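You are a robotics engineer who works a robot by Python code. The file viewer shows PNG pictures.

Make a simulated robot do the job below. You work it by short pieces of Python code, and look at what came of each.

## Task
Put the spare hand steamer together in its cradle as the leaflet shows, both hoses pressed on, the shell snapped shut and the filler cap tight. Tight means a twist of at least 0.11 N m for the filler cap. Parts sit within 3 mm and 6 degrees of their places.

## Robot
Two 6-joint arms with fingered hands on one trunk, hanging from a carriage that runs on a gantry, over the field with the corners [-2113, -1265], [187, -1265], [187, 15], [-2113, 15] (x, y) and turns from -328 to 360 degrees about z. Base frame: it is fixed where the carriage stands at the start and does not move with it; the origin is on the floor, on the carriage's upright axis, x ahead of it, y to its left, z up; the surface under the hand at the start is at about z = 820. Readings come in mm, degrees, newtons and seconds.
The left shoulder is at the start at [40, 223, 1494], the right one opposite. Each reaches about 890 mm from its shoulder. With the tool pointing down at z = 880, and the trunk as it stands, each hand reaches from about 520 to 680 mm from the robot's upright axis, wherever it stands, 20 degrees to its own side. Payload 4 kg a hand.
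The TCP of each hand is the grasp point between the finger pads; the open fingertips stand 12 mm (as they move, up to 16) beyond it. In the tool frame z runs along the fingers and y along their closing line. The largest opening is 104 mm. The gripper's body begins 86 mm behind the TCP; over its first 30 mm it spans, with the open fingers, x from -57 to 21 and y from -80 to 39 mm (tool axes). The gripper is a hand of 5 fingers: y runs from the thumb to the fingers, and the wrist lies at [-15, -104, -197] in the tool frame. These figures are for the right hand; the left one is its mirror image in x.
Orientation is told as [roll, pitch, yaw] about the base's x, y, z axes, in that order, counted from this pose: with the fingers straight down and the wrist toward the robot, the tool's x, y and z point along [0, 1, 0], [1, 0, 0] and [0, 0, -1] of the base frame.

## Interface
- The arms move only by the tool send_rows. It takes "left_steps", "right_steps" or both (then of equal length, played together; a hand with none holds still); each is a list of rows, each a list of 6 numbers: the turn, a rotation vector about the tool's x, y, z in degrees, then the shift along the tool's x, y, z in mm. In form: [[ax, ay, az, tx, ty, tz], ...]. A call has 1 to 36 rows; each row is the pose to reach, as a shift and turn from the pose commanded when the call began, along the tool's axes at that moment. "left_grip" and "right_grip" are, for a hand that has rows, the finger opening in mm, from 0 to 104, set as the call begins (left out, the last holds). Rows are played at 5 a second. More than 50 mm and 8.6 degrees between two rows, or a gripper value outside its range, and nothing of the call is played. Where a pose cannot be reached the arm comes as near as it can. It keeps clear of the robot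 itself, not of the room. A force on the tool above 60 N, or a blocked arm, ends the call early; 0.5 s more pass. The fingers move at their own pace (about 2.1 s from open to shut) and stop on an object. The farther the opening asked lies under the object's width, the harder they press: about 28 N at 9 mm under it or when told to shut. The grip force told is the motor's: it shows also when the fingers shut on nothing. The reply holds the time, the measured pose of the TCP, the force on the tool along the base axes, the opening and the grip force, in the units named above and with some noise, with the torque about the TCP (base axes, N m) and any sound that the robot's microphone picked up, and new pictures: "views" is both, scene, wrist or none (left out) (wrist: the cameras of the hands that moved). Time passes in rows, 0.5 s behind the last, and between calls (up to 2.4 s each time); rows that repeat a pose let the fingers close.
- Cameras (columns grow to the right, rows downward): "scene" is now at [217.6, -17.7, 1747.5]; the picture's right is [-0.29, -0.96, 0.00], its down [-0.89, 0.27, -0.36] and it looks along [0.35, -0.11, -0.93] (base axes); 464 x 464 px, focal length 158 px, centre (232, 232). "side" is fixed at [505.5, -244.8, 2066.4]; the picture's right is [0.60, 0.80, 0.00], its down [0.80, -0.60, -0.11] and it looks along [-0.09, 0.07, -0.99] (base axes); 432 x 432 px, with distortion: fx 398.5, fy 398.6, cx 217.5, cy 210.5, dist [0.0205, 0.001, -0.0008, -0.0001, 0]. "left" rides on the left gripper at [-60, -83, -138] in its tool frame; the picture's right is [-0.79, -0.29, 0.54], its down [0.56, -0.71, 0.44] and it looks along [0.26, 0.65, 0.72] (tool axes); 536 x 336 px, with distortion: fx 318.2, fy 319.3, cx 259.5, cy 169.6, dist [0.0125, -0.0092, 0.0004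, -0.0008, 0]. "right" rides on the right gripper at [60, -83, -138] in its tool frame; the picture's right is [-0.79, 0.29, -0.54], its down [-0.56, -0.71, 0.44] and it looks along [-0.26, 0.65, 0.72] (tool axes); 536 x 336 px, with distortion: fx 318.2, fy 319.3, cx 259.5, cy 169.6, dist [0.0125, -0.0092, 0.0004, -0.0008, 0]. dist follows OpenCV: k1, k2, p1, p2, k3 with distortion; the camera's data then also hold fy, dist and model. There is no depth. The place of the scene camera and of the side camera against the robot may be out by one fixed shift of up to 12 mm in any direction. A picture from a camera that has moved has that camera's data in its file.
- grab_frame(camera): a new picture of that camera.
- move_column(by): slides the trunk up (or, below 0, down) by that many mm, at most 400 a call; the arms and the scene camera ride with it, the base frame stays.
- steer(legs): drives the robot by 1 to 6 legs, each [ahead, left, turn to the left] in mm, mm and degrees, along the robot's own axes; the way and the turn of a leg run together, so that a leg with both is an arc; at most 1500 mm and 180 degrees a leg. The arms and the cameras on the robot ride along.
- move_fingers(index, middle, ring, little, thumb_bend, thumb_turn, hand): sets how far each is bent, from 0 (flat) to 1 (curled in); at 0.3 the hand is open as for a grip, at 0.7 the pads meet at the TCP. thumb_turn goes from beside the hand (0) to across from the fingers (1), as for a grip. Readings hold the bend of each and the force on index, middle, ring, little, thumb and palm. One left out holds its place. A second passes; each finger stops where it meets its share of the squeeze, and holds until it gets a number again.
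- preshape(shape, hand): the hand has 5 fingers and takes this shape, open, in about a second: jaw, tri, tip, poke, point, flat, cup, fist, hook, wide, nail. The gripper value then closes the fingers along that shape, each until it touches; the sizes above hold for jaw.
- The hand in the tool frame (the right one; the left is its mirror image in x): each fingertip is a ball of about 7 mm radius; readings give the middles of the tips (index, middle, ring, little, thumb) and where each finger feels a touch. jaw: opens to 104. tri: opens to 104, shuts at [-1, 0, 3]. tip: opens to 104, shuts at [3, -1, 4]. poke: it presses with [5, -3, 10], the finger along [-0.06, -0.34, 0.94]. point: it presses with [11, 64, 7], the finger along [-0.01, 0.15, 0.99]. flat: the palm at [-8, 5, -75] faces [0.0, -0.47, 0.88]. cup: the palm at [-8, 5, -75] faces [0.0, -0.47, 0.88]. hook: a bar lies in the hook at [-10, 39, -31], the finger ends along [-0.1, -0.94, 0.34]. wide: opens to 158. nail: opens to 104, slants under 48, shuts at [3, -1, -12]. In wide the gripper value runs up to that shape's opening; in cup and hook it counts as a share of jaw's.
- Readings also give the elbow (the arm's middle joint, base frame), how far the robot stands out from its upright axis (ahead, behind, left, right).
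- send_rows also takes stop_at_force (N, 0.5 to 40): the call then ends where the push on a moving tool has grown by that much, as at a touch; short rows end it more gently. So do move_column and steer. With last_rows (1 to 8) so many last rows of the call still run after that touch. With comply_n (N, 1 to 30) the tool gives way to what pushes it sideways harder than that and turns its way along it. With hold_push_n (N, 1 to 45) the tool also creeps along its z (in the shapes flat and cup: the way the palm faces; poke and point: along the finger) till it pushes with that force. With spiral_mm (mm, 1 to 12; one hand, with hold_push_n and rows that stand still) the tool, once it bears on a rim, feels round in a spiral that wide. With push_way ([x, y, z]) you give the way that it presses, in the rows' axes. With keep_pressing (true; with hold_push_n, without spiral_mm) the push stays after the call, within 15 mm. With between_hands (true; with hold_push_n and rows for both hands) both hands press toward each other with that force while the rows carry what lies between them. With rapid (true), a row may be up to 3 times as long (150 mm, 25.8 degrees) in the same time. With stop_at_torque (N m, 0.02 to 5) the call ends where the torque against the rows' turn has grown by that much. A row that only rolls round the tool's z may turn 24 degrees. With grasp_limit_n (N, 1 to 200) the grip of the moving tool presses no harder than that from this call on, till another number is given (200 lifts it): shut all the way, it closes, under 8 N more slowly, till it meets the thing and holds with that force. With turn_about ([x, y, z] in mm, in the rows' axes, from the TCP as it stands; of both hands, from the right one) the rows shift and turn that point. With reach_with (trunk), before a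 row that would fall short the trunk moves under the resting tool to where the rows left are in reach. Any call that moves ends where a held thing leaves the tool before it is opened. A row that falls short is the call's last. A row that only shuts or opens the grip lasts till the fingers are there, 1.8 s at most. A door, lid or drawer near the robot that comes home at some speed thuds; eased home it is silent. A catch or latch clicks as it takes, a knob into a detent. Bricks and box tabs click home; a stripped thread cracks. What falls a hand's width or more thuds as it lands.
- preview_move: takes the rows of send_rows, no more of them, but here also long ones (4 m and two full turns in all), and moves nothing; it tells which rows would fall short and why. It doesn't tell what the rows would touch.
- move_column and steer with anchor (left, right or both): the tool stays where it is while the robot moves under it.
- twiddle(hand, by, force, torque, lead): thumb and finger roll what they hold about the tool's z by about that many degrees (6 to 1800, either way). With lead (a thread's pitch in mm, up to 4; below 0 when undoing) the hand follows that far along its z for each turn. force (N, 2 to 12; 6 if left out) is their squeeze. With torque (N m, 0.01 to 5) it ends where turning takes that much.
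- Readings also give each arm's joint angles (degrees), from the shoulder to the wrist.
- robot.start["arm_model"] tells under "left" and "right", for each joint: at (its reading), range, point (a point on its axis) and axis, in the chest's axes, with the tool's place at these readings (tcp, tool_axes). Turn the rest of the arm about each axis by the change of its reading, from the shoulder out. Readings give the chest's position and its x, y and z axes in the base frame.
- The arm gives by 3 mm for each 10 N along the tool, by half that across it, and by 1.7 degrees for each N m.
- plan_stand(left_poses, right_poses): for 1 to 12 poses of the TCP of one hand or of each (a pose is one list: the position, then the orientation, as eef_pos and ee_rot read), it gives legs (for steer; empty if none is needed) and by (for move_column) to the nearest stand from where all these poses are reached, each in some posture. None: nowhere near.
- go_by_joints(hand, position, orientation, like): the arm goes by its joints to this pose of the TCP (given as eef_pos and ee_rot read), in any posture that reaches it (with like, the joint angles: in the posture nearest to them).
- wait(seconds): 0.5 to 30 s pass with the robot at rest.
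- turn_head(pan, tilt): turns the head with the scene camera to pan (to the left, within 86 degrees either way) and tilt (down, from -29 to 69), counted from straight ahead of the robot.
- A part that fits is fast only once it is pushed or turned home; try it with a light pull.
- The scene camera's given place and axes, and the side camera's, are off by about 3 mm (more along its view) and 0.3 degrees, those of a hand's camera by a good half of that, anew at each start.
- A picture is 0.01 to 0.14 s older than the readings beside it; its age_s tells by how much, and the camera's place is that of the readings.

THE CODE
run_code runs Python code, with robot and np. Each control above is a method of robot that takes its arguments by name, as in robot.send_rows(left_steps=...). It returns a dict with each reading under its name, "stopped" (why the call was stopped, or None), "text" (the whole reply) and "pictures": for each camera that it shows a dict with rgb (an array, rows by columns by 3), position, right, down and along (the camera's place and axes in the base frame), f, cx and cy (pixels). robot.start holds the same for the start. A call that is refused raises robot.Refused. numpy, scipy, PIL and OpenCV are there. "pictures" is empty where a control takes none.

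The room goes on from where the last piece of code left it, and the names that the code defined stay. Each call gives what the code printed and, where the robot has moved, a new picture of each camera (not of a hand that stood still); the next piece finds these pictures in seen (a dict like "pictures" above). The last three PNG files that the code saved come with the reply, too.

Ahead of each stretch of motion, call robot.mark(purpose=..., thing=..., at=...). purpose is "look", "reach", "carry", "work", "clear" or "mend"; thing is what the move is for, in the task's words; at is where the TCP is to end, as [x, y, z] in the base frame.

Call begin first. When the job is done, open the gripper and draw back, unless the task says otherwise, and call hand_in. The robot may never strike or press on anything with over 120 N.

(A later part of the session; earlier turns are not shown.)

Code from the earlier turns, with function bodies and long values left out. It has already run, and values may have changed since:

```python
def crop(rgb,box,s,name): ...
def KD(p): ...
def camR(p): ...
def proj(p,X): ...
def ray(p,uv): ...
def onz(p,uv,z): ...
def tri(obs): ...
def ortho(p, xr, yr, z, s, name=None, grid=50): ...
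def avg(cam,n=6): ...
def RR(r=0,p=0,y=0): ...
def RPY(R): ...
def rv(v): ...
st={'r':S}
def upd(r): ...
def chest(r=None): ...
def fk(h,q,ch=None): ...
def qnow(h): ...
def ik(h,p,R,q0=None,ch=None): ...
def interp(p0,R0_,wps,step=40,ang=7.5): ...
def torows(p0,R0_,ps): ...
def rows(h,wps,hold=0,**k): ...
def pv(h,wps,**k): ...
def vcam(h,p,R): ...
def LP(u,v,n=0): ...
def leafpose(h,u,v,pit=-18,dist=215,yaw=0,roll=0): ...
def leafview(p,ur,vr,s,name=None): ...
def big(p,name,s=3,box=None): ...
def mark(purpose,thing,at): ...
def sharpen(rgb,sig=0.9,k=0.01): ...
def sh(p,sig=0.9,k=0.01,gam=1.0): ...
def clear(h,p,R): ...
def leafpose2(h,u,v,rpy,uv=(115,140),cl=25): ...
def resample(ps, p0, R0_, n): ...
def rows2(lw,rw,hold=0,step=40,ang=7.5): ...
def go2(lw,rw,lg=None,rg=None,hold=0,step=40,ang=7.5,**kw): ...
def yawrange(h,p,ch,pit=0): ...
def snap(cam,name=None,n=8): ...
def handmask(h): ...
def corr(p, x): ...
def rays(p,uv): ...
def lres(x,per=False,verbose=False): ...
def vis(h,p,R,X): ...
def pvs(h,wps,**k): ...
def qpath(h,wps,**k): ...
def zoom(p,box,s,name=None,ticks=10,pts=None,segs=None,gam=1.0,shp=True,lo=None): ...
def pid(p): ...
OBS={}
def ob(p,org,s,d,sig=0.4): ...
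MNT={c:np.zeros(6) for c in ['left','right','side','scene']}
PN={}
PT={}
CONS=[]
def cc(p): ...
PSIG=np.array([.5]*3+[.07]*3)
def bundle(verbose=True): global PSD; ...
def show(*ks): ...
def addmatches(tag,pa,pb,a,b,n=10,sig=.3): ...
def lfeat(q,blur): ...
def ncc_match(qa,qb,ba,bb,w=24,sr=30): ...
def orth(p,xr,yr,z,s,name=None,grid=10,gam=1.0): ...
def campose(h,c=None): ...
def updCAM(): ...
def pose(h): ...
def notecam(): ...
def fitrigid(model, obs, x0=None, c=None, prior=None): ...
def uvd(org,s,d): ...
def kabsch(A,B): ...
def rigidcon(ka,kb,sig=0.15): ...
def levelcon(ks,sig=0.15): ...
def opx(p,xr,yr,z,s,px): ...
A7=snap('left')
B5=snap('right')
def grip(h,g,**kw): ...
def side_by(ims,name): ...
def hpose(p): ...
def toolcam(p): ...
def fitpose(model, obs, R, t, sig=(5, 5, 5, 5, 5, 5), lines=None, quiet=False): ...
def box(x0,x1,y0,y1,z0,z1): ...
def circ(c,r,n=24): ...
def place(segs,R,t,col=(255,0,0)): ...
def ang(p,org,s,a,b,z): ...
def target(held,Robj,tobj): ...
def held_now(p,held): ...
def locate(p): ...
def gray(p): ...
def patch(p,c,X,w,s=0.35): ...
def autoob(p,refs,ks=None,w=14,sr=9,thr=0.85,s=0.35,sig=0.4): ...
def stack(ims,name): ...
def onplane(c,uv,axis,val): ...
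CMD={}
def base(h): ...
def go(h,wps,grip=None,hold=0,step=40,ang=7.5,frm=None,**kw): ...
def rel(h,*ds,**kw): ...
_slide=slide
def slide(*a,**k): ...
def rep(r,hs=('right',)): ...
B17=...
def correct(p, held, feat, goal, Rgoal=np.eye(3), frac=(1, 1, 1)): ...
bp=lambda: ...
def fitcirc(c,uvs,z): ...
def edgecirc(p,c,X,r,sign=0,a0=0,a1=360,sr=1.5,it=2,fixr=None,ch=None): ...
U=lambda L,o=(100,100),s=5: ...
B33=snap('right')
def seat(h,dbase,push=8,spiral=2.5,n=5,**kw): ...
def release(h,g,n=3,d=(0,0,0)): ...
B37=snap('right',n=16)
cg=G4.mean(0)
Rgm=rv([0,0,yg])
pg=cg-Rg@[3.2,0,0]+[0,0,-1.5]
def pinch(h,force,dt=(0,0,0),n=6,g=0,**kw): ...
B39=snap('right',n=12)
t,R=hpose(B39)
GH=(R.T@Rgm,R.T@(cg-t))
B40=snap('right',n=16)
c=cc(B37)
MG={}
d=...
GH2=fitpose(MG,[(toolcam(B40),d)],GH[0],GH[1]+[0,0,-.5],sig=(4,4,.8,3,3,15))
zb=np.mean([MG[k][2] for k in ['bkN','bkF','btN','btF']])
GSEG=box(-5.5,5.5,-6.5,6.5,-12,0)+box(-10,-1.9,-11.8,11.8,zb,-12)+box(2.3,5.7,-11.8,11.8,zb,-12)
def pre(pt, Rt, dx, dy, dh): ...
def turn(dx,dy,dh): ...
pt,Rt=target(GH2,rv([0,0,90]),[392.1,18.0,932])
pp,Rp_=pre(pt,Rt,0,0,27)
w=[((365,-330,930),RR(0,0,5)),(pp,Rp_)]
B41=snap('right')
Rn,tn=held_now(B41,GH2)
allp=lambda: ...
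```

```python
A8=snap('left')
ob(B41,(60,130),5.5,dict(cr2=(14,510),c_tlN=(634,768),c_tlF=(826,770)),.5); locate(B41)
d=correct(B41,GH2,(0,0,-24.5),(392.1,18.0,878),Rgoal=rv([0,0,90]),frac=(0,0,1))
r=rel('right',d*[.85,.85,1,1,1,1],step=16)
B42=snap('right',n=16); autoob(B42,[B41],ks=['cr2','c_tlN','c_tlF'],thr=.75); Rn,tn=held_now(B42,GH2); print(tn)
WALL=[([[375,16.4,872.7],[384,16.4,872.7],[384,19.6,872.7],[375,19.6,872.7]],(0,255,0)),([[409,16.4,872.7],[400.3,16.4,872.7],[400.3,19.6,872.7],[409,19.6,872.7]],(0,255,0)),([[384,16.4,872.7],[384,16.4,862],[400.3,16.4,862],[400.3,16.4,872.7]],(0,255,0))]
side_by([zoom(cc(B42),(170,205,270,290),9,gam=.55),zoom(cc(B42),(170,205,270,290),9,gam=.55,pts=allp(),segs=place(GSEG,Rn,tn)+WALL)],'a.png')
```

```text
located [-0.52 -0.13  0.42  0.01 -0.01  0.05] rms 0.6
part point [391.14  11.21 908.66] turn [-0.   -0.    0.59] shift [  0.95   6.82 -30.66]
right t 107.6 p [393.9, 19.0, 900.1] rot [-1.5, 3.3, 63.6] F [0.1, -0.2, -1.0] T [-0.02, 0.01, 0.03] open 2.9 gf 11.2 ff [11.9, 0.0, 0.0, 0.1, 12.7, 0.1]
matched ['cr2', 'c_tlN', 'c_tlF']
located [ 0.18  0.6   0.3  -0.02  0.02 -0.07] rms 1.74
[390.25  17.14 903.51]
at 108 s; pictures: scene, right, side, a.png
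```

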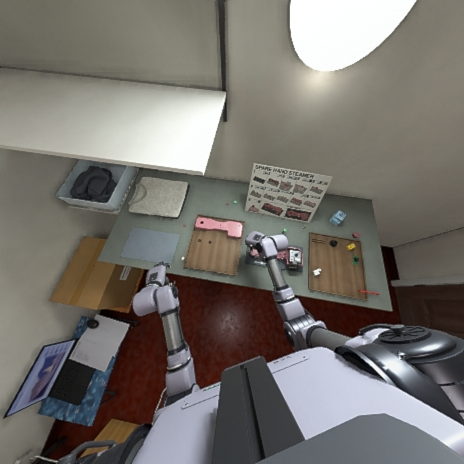

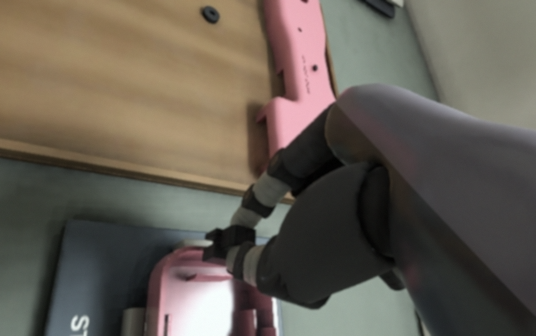

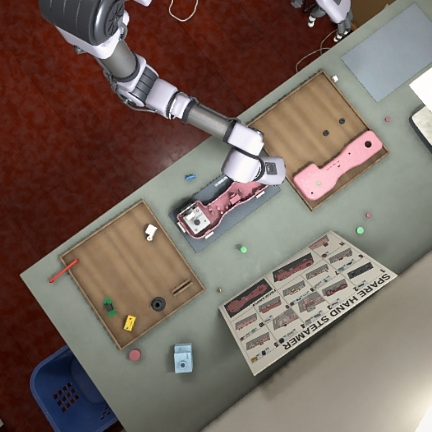

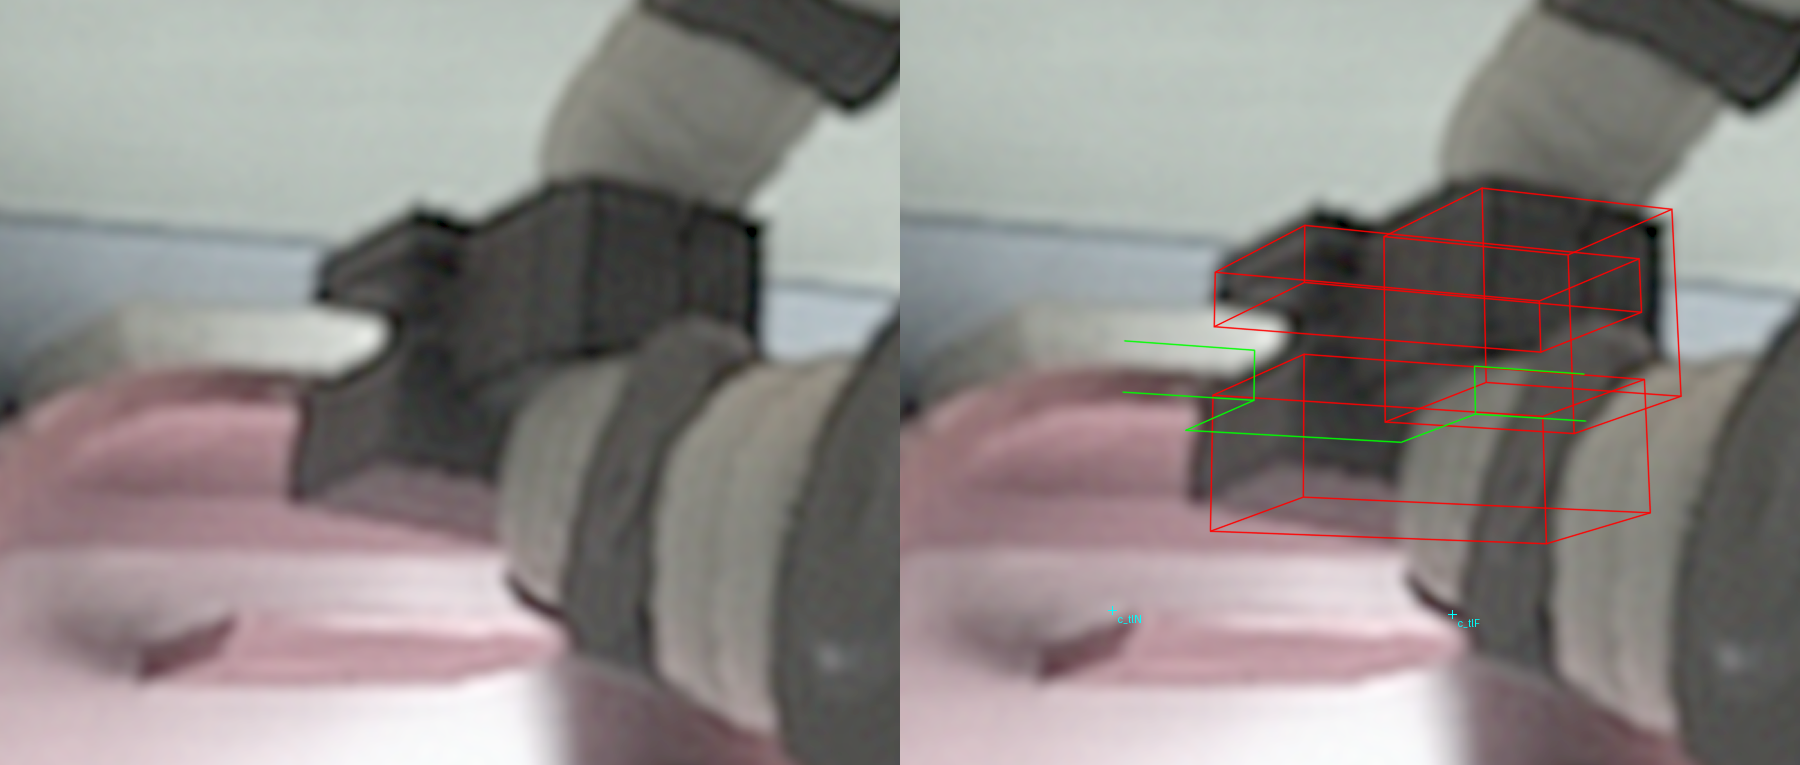

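```python
for k in ['cr2','c_tlN','c_tlF']: OBS.pop((B42['id'],k),None)
PN.pop(B42['id'],None)
zp=PT['cr2'][2]
for k,xy in dict(t_S=(326,-16),t_E=(326,-31),t_V=(326,-100),t_C=(326,-112)).items(): PT[k]=np.array([*xy,zp])
for k in ['t_S','t_E']: OBS[(pid(A7),k)]=(proj(cc(A7),PT[k]),.3)
for q in (B5,B17,B41): autoob(q,[A7],ks=['t_S','t_E'],w=20,thr=.8)
for k in ['t_V','t_C']: OBS[(pid(B5),k)]=(proj(cc(B5),PT[k]),.3)
for q in (B17,B33): autoob(q,[B5],ks=['t_V','t_C'],w=20,thr=.8)
for k in ['t_S','t_E','t_V','t_C']: CONS.append(([k,'cr2'],lambda X:(X[0,2]-X[1,2])/.2))
bundle(False); show('t_','cr2','c_tl')
autoob(B42,[B41,A7],ks=['t_S','cr2'],w=20,thr=.8)
d=uvd((170,205),9,dict(btN=(316,300),btF=(317,265),tF=(418,203),kN=(385,465),bkN=(290,500),bkF=(298,385),FL=(580,176),FR=(766,220)))
ln=[(toolcam(B42),MG['bkN'],MG['bkN']*[1,-1,1],[np.array([170,205])+np.array(v)/9 for v in [(400,523),(495,545)]])]
GH3=fitpose(MG,[(toolcam(B42),d)],*GH2,sig=(2,2,.8,3,3,8),lines=ln); print(GH3[1])
d=correct(B42,GH3,(-0.1,0,-24.5),(392.1,18.0,876),Rgoal=rv([0,0,90]),frac=(.7,.7,1))
Rn,tn=held_now(B42,GH3)
zoom(cc(B42),(50,195,290,336),6.5,'a.png',gam=.55,pts={k:PT[k] for k in ['t_S','cr2','c_tlN','c_tlF']},segs=place(GSEG,Rn,tn)+WALL)
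```

```text
matched ['t_S', 't_E']
located [-0.1   0.14  0.15 -0.11  0.11  0.04] rms 0.42
matched ['t_S', 't_E']
located [-0.88 -0.35  0.03  0.01 -0.04 -0.  ] rms 0.44
matched ['t_S']
matched ['t_V', 't_C']
located [-0.94 -0.42 -0.05  0.01 -0.04  0.02] rms 0.42
matched ['t_V', 't_C']
located [ 0.42  0.88  0.06 -0.03 -0.01 -0.  ] rms 0.39
c_tlN [379.5   4.8 862.3] [0.4 0.4 1.2]
c_tlF [404.2   4.8 862.9] [0.4 0.4 1.2]
cr2 [312.9  37.7 834.2] [0.4 0.4 1.2]
t_S [325.8 -16.2 834.4] [0.3 0.4 1.2]
t_E [325.7 -30.9 834.4] [0.3 0.4 1.2]
t_V [ 326.4 -100.9  834.2] [0.3 0.5 1.2]
t_C [ 326.4 -112.9  834.2] [0.3 0.4 1.2]
matched []
fit [ 0.51  0.24  0.41  0.88 -0.62  6.97] +- [0.31 0.44 0.71 0.68 0.67 0.78] res px [ 0.4  0.7  0.   0.   0.   0.4 -2.2  0.1 -0.4 -0.1 -0.2  0.7  0.4 -0.4  0.5 -0.1  0.4  1. ]
[ 2.52 -1.74 -1.28]
part point [389.42  17.5  878.9 ] turn [0.76 0.12 6.96] shift [ 2.61  0.55 -2.89]
at 108 s; pictures: a.png
```

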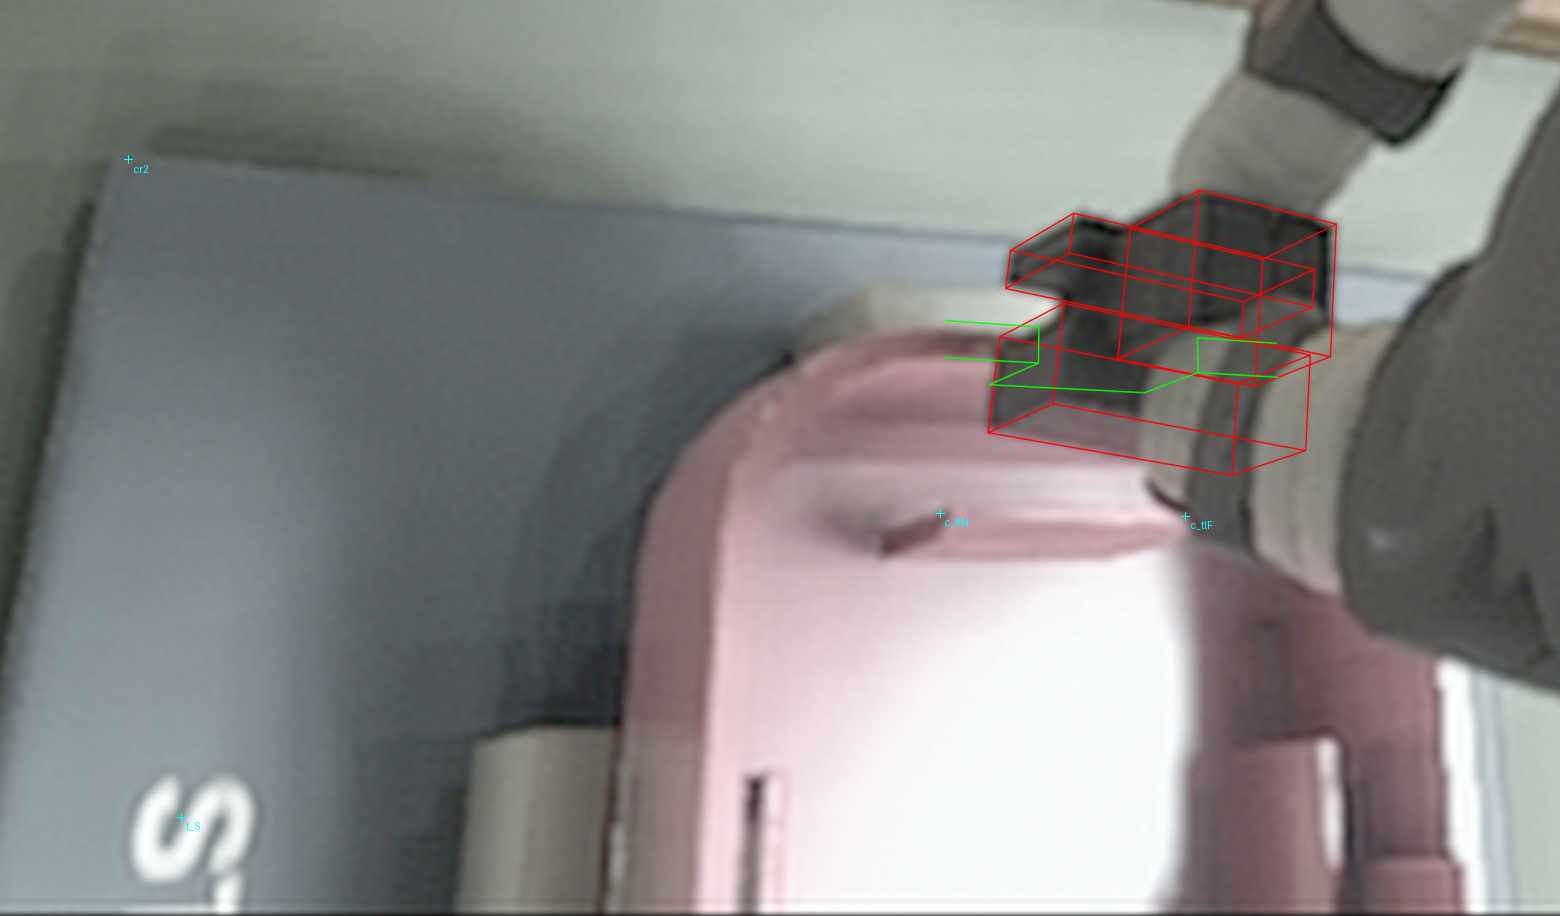

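```python
show('c_n','c_fr','c_post','c_pp','c_pa','c_pb','c_piv','b_'); print(MNT)
d[2]=-2.0
r=rel('right',d,step=4,ang=4)
B43=snap('right',n=16); Rn,tn=held_now(B43,GH3)
d=correct(B43,GH3,(-0.1,0,-24.5),(392.4,18.0,876),Rgoal=rv([0,0,90]),frac=(0,0,1))
zoom(cc(B43),(50,195,290,336),6.5,'a.png',gam=.55,pts={k:PT[k] for k in ['t_S','cr2','c_tlN','c_tlF']},segs=place(GSEG,Rn,tn)+WALL)
```

```text
c_post1 [ 409.6 -155.5  865.7] [0.3 0.2 1.2]
c_post2 [ 394.1 -155.6  865.3] [0.2 0.2 1.2]
c_piv [ 377.3 -175.7  896. ] [0.3 0.2 1.2]
c_pa [ 405.7 -133.9  873.3] [0.4 0.5 1.4]
c_pas [ 406.1 -133.3  865.1] [0.3 0.3 1.2]
c_pb [ 394.5 -179.7  872.9] [0.4 0.3 1.2]
c_pbs [ 395.1 -179.7  865. ] [0.3 0.3 1.2]
c_pp1 [ 409.  -113.5  859.8] [0.3 0.3 1.2]
c_pp2 [ 392.7 -113.2  859.6] [0.3 0.3 1.2]
c_pp3 [392.4 -81.9 860.2] [0.3 0.3 1.2]
c_pp4 [409.1 -81.7 860.1] [0.3 0.3 1.2]
c_n1 [ 368.6 -133.6  872.3] [0.3 0.3 1.2]
c_n2 [ 365.8 -133.6  872.4] [0.2 0.2 1.2]
c_fr1 [ 337.8 -206.2  873.1] [0.3 0.3 1.3]
c_fr2 [ 334.5 -206.   872.6] [0.3 0.3 1.3]
b_nt [ 401.8 -211.3  889.3] [0.3 0.2 1.2]
b_f1 [ 364.7 -230.1  884.4] [0.3 0.3 1.2]
b_plL [ 339.8 -201.7  893.8] [0.2 0.2 1.2]
b_st [ 391.3 -232.9  884.6] [0.3 0.3 1.3]
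b_plR [ 340.3 -259.8  892.2] [0.3 0.3 1.3]
{'left': array([ 0.46, -0.39,  0.83, -0.04,  0.03, -0.11]), 'right': array([ 2.  , -1.3 , -0.05, -0.14, -0.01, -0.18]), 'side': array([ 1.97, -6.36, -0.55, -0.11, -0.04, -0.03]), 'scene': array([0., 0., 0., 0., 0., 0.])}
right t 108.4 p [396.0, 19.8, 897.4] rot [-1.0, 2.5, 70.7] F [0.1, -0.9, -1.0] T [-0.02, 0.02, -0.03] open 2.9 gf 10.8 ff [11.9, 0.0, 0.0, 0.0, 12.8, 0.1]
part point [393.18  18.18 876.27] turn [ 0.    0.   -0.28] shift [-0.78 -0.19 -0.27]
at 108 s; pictures: scene, right, side, a.png
```

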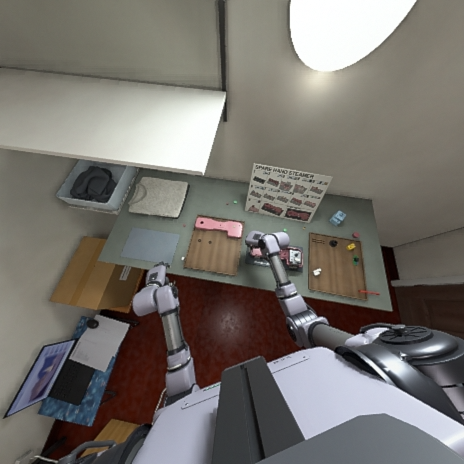

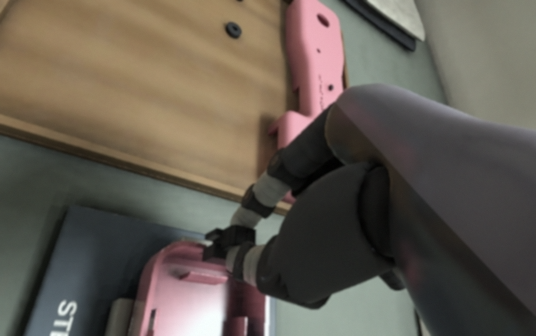

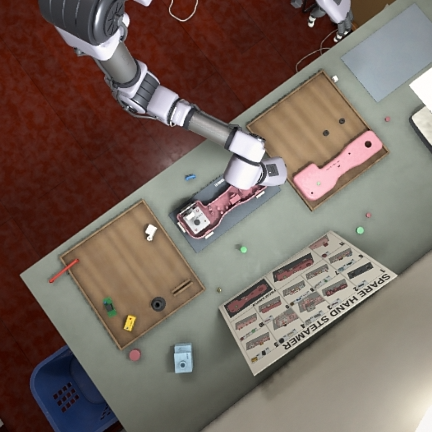

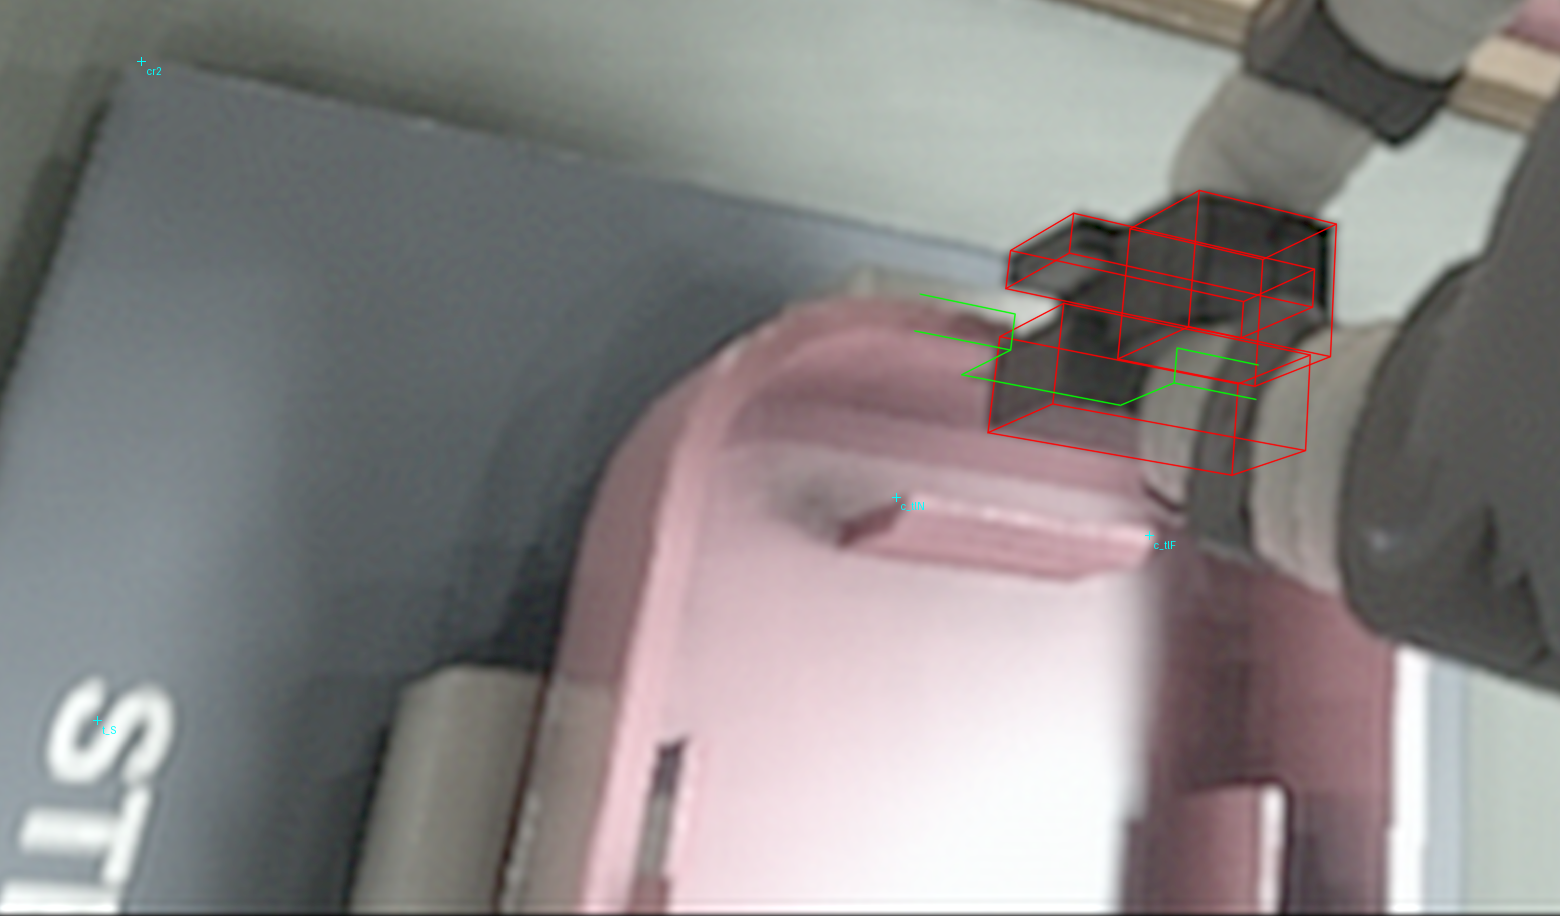

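```python
r=rel('right',(-0.5,-0.5,-2),(-0.5,-0.5,-19),step=3,stop_at_force=4,comply_n=1.5)
B44=snap('right',n=12); Rn,tn=held_now(B44,GH3)
d=correct(B44,GH3,(-0.1,0,-24.5),(392.4,18.0,862),Rgoal=rv([0,0,90]),frac=(0,0,1))
side_by([zoom(cc(B44),(175,205,270,290),8,gam=.55),zoom(cc(B44),(175,205,270,290),8,gam=.55,segs=place(GSEG,Rn,tn)+WALL)],'a.png')
```

```text
STOPPED: stopped in row 5 (right hand): the force on the tool changed by as much as was asked; the commanded pose now l
right t 109.7 p [397.3, 18.4, 892.9] rot [-1.0, 2.4, 70.6] F [1.1, 0.3, 1.5] T [0.02, 0.02, 0.02] open 2.5 gf 11.0 ff [11.5, 0.0, 0.1, 0.0, 13.0, 0.0]
part point [395.13  18.   871.1 ] turn [ 0.    0.   -0.04] shift [-2.73  0.   -9.1 ]
at 110 s; pictures: scene, right, side, a.png
```

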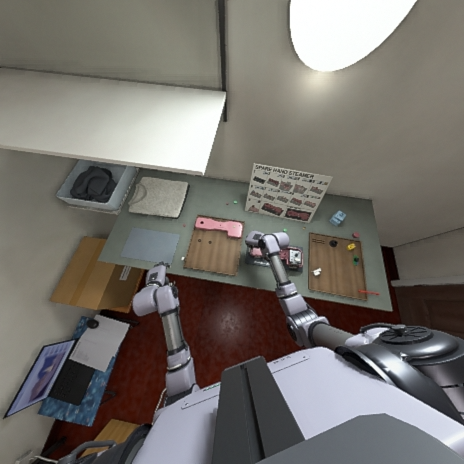

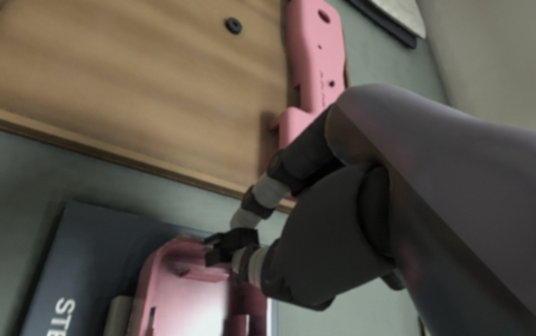

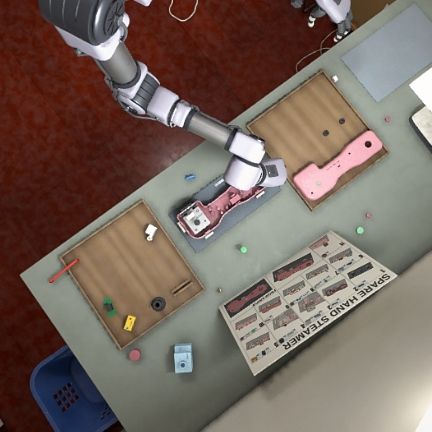

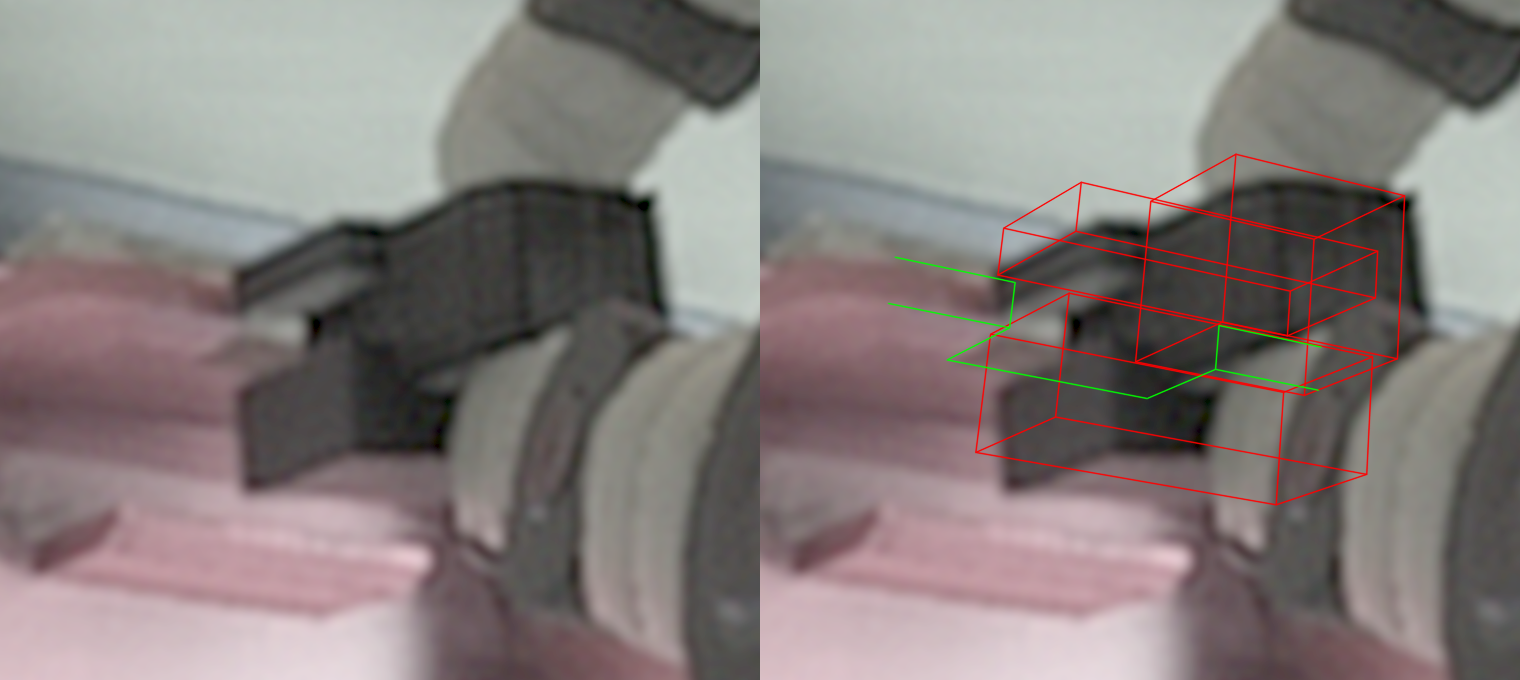

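```python
d=uvd((175,205),8,dict(btN=(237,315),btF=(237,275),tF=(345,222),kF=(352,332),kN=(355,452),bkN=(245,492),bkF=(243,390),FL=(505,182),FR=(657,192)))
ln=[(toolcam(B44),MG['bkN'],MG['bkN']*[1,-1,1],[np.array([175,205])+np.array(v)/8 for v in [(440,510)]])]
GH4=fitpose(MG,[(toolcam(B44),d)],*GH3,sig=(2,2,1,4,4,12),lines=ln); print(GH4[1])
d=correct(B44,GH4,(-0.1,0,-24.5),(392.4,18.0,875),Rgoal=rv([0,0,90]),frac=(1,1,1)); print(st['r']['right_fingertips'])
mark('mend','cord grommet',pose('right')[0]+[-3,0,3])
r=rel('right',(0,0,3.5),(-2.5,0,4),step=4)
B45=snap('right',n=12); Rn,tn=held_now(B45,GH4); print(r['right_fingertips'])
side_by([zoom(cc(B45),(175,205,270,290),8,gam=.55),zoom(cc(B45),(175,205,270,290),8,gam=.55,segs=place(GSEG,Rn,tn)+WALL)],'a.png')
```

```text
fit [-2.88  1.12  0.54  4.91  4.99 -9.58] +- [0.37 0.5  0.81 0.86 0.92 0.93] res px [ 1.4  0.1  0.1  0.4  0.7 -0.2 -2.7 -0.1 -2.2  0.6  0.2  0.1 -0.8  0.5  0.4 -0.8  0.2  0.1  1.9]
[-0.37 -0.62 -0.74]
part point [395.49  16.58 870.77] turn [ 3.03 -6.57 -9.33] shift [-5.56 -0.05  4.46]
[[6.6, 7.7, 4.1], [-10.2, -1.8, -59.1], [-26.8, -4.2, -65.8], [-44.4, -7.2, -70.0], [-3.6, -11.1, 3.2]]
right t 110.5 p [394.4, 20.6, 896.7] rot [-0.8, 2.3, 70.7] F [0.0, -0.1, -0.3] T [-0.01, -0.03, 0.03] open 2.5 gf 11.4 ff [11.3, 0.0, 0.1, 0.0, 12.4, 0.0]
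[[6.6, 7.7, 4.1], [-10.2, -1.8, -59.1], [-26.8, -4.2, -65.8], [-44.4, -7.2, -70.0], [-3.6, -11.1, 3.2]]
at 110 s; pictures: scene, right, side, a.png
```

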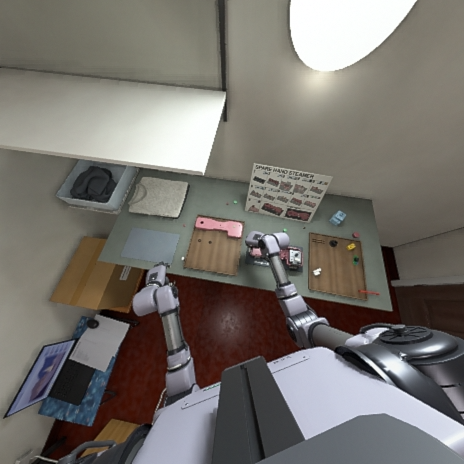

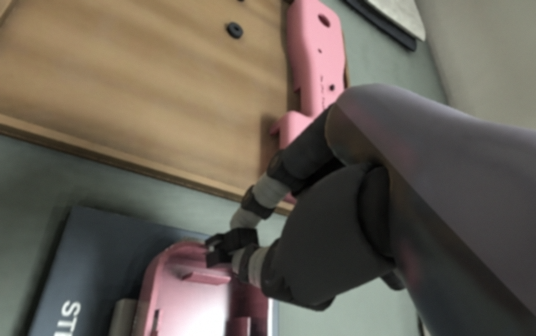

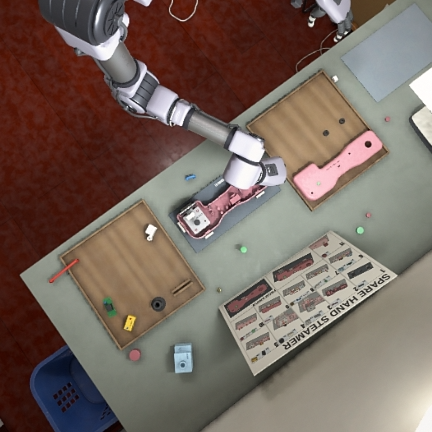

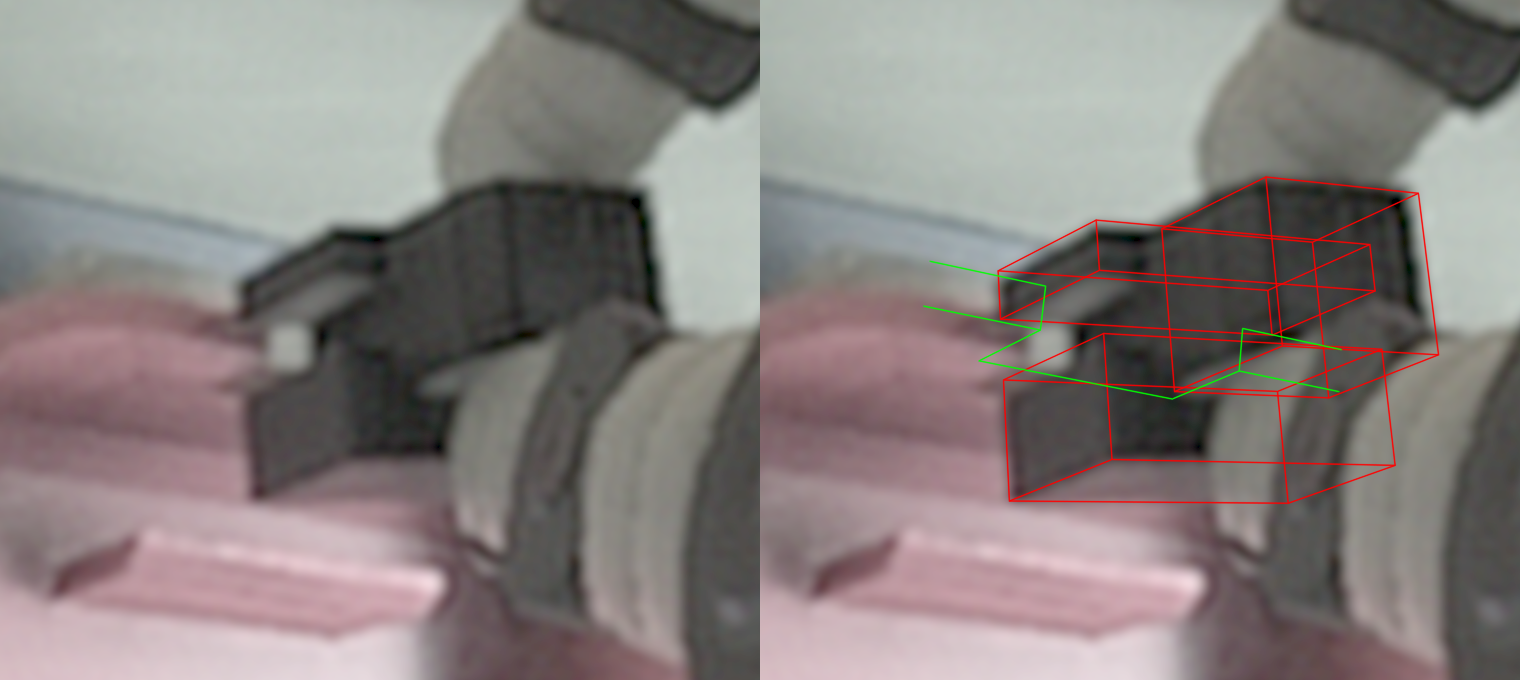

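```python
d39=uvd((195,200),10,dict(btN=(103,425),btF=(103,383),tF=(212,313),kF=(208,455),kN=(217,605),bkN=(108,655),bkF=(103,525),FL=(395,275),FR=(612,292)))
M0=dict(btN=(2.3,11.8,-24.5),btF=(5.4,11.8,-24.5),tF=(5.4,11.8,-12),kF=(-2.3,11.8,-12),kN=(-9.6,11.8,-12),bkN=(-9.6,11.8,-24.5),bkF=(-2.3,11.8,-24.5),FL=(5.5,6.3,0),FR=(5.5,-6.5,0))
G39=fitpose(M0,[(toolcam(B39),d39)],*GH,sig=(4,4,.7,.2,.2,15))
def refine_model(M,c,d,Rt_):
    # move each model point, across the line of sight, onto its picture point
    out={}
    for k,uv in d.items():
        X=Rt_[0]@np.array(M[k],float)+Rt_[1]; v=ray(c,uv); out[k]=Rt_[0].T@(c['position']+v*((X-c['position'])@v)-Rt_[1])
    return out
MG2=refine_model(M0,toolcam(B39),d39,G39)
d=uvd((175,205),8,dict(btN=(241,322),btF=(241,283),tF=(335,226),kF=(342,340),kN=(355,456),bkN=(252,498),bkF=(247,390),FL=(500,178),FR=(648,190)))
GH5=fitpose(MG2,[(toolcam(B45),d)],*GH4,sig=(2,2,.8,5,5,8)); print(GH5[1])
d=correct(B45,GH5,(0,0,-24.5),(392.4,18.0,875.5),Rgoal=rv([0,0,90]),frac=(1,1,1))
```

```text
fit [-2.13 -0.74  0.16 -0.07  0.08 -9.15] +- [0.23 0.32 0.6  0.2  0.2  0.65] res px [ 0.3  1.3  0.4  0.1 -0.6  0.6 -0.1  0.6 -0.9 -0.3 -0.3  0.   0.3 -0.5  1.  -1.4 -0.1 -0.4]
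fit [ 0.37  0.3   0.34  0.83 -2.71  0.18] +- [0.29 0.4  0.71 0.85 0.76 0.8 ] res px [-0.1 -0.7 -0.4 -0.   0.2 -0.5 -0.1 -0.6  0.2 -0.2  0.6  0.3 -0.2  0.8 -1.1  0.8  0.7  0.2]
[ 0.   -0.32 -0.4 ]
part point [392.1   14.9  874.45] turn [ 5.01 -4.64 -9.31] shift [-1.42  0.82  1.26]
at 110 s; pictures: none, as the robot has not moved
```

```python
d=correct(B45,GH5,(0,0,-24.5),(392.2,18.0,875.5),Rgoal=rv([0,0,90]),frac=(.85,.85,1))
r=rel('right',d,step=4,ang=4)
B46=snap('right',n=16); Rn,tn=held_now(B46,GH5); print(r['right_fingertips'])
d=correct(B46,GH5,(0,0,-24.5),(392.4,18.0,875.5),Rgoal=rv([0,0,90]),frac=(0,0,1))
side_by([zoom(cc(B46),(165,205,270,290),8,gam=.55),zoom(cc(B46),(165,205,270,290),8,gam=.55,segs=place(GSEG,Rn,tn)+WALL,pts={k:PT[k] for k in ['c_tlN','c_tlF']})],'a.png')
```

```text
part point [392.1   14.9  874.45] turn [ 4.26 -3.94 -9.31] shift [-1.3   1.12  1.25]
right t 111.6 p [394.9, 21.0, 897.8] rot [-2.9, -3.2, 61.3] F [0.2, -0.3, 0.3] T [0.02, -0.02, 0.0] open 2.5 gf 11.0 ff [11.1, 0.1, 0.0, 0.0, 12.4, 0.0]
[[6.6, 7.7, 4.1], [-10.2, -1.8, -59.1], [-26.8, -4.2, -65.8], [-44.4, -7.2, -70.0], [-3.6, -11.1, 3.2]]
part point [394.72  18.11 875.86] turn [ 0.   -0.    0.26] shift [-2.32 -0.11 -0.36]
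at 112 s; pictures: scene, right, side, a.png
```

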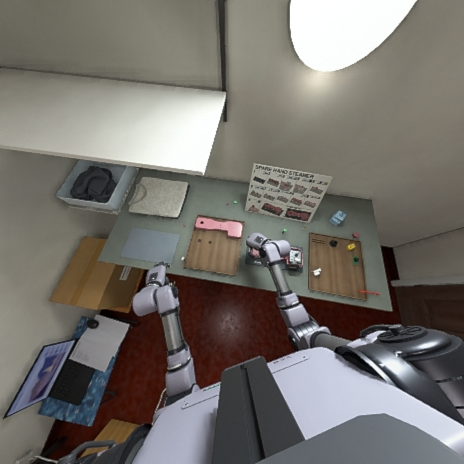

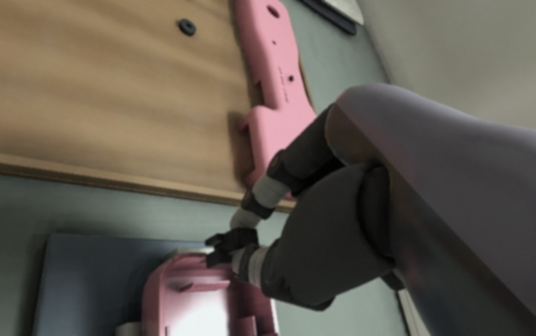

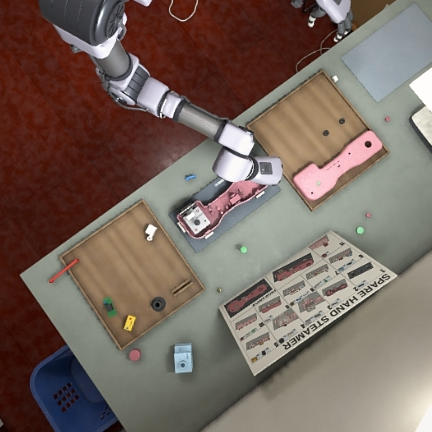

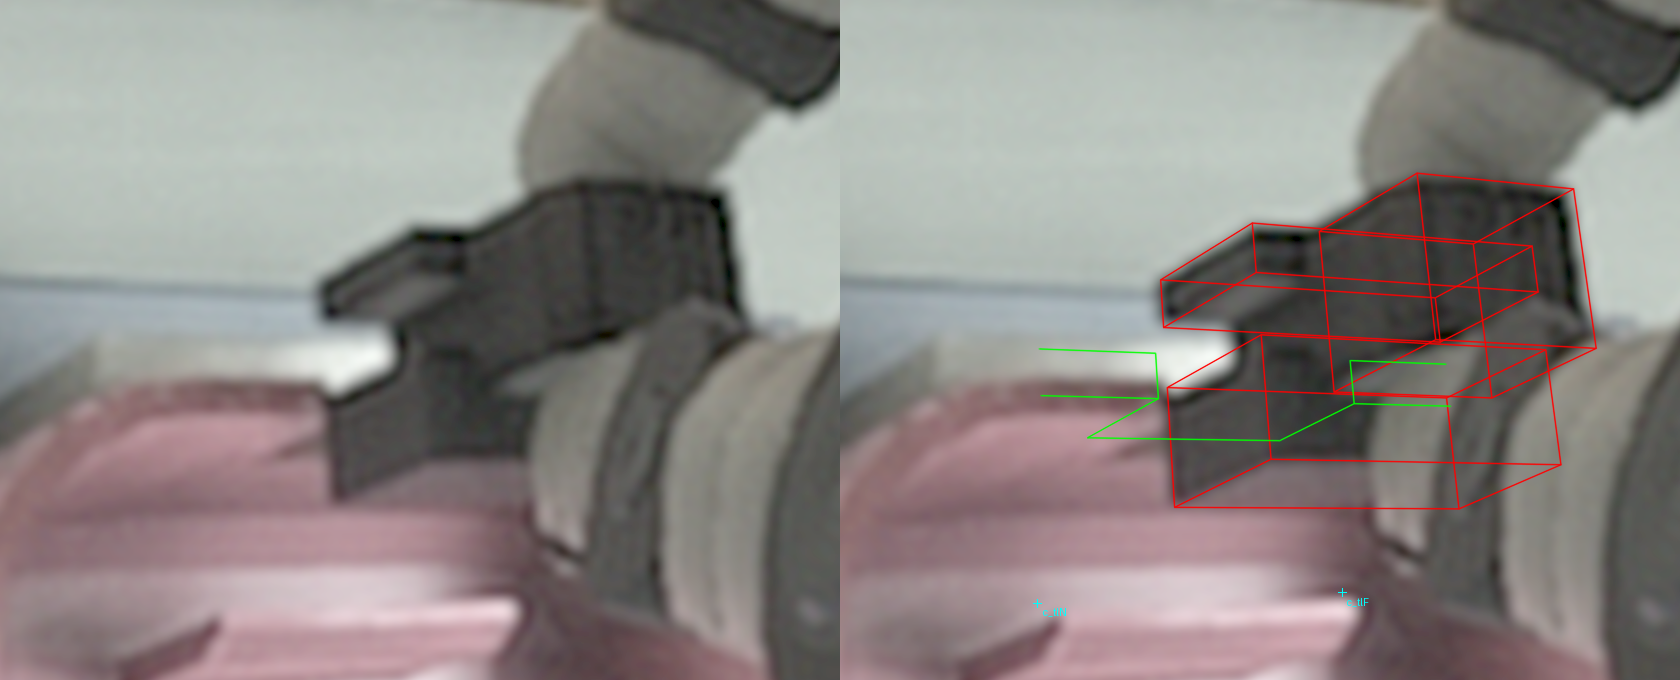

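```python
import inspect
print(GSEG)
print(WALL)
print(held_now(B46,GH5))
print(pose('right'), CMD.get('right'))
Rn,tn=held_now(B46,GH5)
print(proj(cc(B46),tn))
zoom(B46,(0,0,536,336),2,'a.png')
```

```text
[[[-5.5, -6.5, -12], [5.5, -6.5, -12], [5.5, 6.5, -12], [-5.5, 6.5, -12], [-5.5, -6.5, -12]], [[-5.5, -6.5, 0], [5.5, -6.5, 0], [5.5, 6.5, 0], [-5.5, 6.5, 0], [-5.5, -6.5, 0]], [[-5.5, -6.5, -12], [-5.5, -6.5, 0]], [[-5.5, 6.5, -12], [-5.5, 6.5, 0]], [[5.5, -6.5, -12], [5.5, -6.5, 0]], [[5.5, 6.5, -12], [5.5, 6.5, 0]], [[-10, -11.8, np.float64(-24.524656289013137)], [-1.9, -11.8, np.float64(-24.524656289013137)], [-1.9, 11.8, np.float64(-24.524656289013137)], [-10, 11.8, np.float64(-24.524656289013137)], [-10, -11.8, np.float64(-24.524656289013137)]], [[-10, -11.8, -12], [-1.9, -11.8, -12], [-1.9, 11.8, -12], [-10, 11.8, -12], [-10, -11.8, -12]], [[-10, -11.8, np.float64(-24.524656289013137)], [-10, -11.8, -12]], [[-10, 11.8, np.float64(-24.524656289013137)], [-10, 11.8, -12]], [[-1.9, -11.8, np.float64(-24.524656289013137)], [-1.9, -11.8, -12]], [[-1.9, 11.8, np.float64(-24.524656289013137)], [-1.9, 11.8, -12]], [[2.3, -11.8, np.float64(-24.524656289013137)], [5.7, -11.8, np.float64(-24.524656289013137)], [5.7, 11.8, np.float64(-24.524656289013137)], [2.3, 11.8, np.float64(-24.524656289013137)], [2.3, -11.8, np.float64(-24.524656289013137)]], [[2.3, -11.8, -12], [5.7, -11.8, -12], [5.7, 11.8, -12], [2.3, 11.8, -12], [2.3, -11.8, -12]], [[2.3, -11.8, np.float64(-24.524656289013137)], [2.3, -11.8, -12]], [[2.3, 11.8, np.float64(-24.524656289013137)], [2.3, 11.8, -12]], [[5.7, -11.8, np.float64(-24.524656289013137)], [5.7, -11.8, -12]], [[5.7, 11.8, np.float64(-24.524656289013137)], [5.7, 11.8, -12]]]
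[([[375, 16.4, 872.7], [384, 16.4, 872.7], [384, 19.6, 872.7], [375, 19.6, 872.7]], (0, 255, 0)), ([[409, 16.4, 872.7], [400.3, 16.4, 872.7], [400.3, 19.6, 872.7], [409, 19.6, 872.7]], (0, 255, 0)), ([[384, 16.4, 872.7], [384, 16.4, 862], [400.3, 16.4, 862], [400.3, 16.4, 872.7]], (0, 255, 0))]
(array([[ 0.  , -1.  ,  0.01],
       [ 1.  ,  0.  ,  0.01],
       [-0.01,  0.01,  1.  ]]), array([394.95,  18.3 , 900.36]))
(array([395.02,  19.79, 898.89]), array([[-0.87,  0.48,  0.07],
       [ 0.48,  0.88,  0.03],
       [-0.05,  0.06, -1.  ]])) (array([394.01,  19.85, 898.85]), array([[-0.87,  0.48,  0.07],
       [ 0.48,  0.88,  0.03],
       [-0.05,  0.06, -1.  ]]))
[248.35 237.62]
at 112 s; pictures: a.png
```

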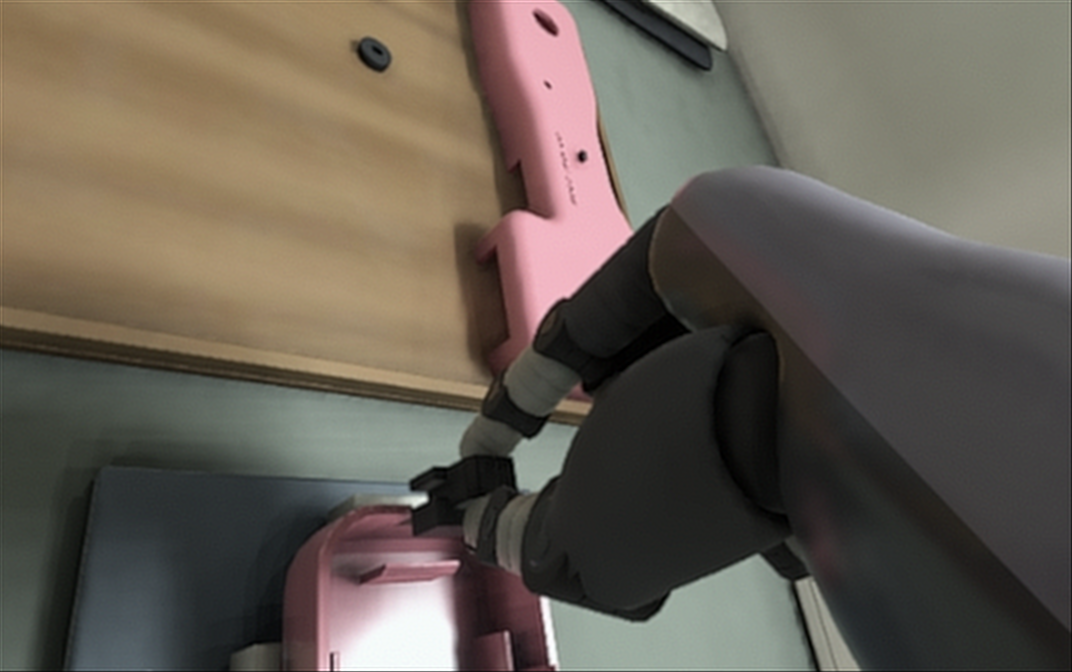

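```python
def gsegs(p,held,col=(255,255,0)):
    Rn,tn=held_now(p,held); return [(np.array(s,float)@Rn.T+tn,col) for s in GSEG]
a=zoom(cc(B46) if 'rgb' in cc(B46) else B46,(170,215,290,305),8,'a.png',segs=WALL+gsegs(B46,GH5),gam=0.55,pts={k:PT[k] for k in PT if k.startswith(('c_','cr')) and PT[k][1]>-40})
b=zoom(B46,(170,215,290,305),8,'b.png',gam=0.55)
print({k:PT[k].round(1) for k in PT if k.startswith(('c_','cr')) and PT[k][1]>-80})
print(PSIG)
```

```text
{'cr3': array([460.6,  38.1, 834. ]), 'c_tlN': array([379.5,   4.8, 862.3]), 'c_tlF': array([404.2,   4.8, 862.9]), 'c_trN': array([380.8, -71.1, 861.5]), 'cr2': array([312.9,  37.7, 834.2])}
[0.5  0.5  0.5  0.07 0.07 0.07]
at 112 s; pictures: a.png, b.png
```

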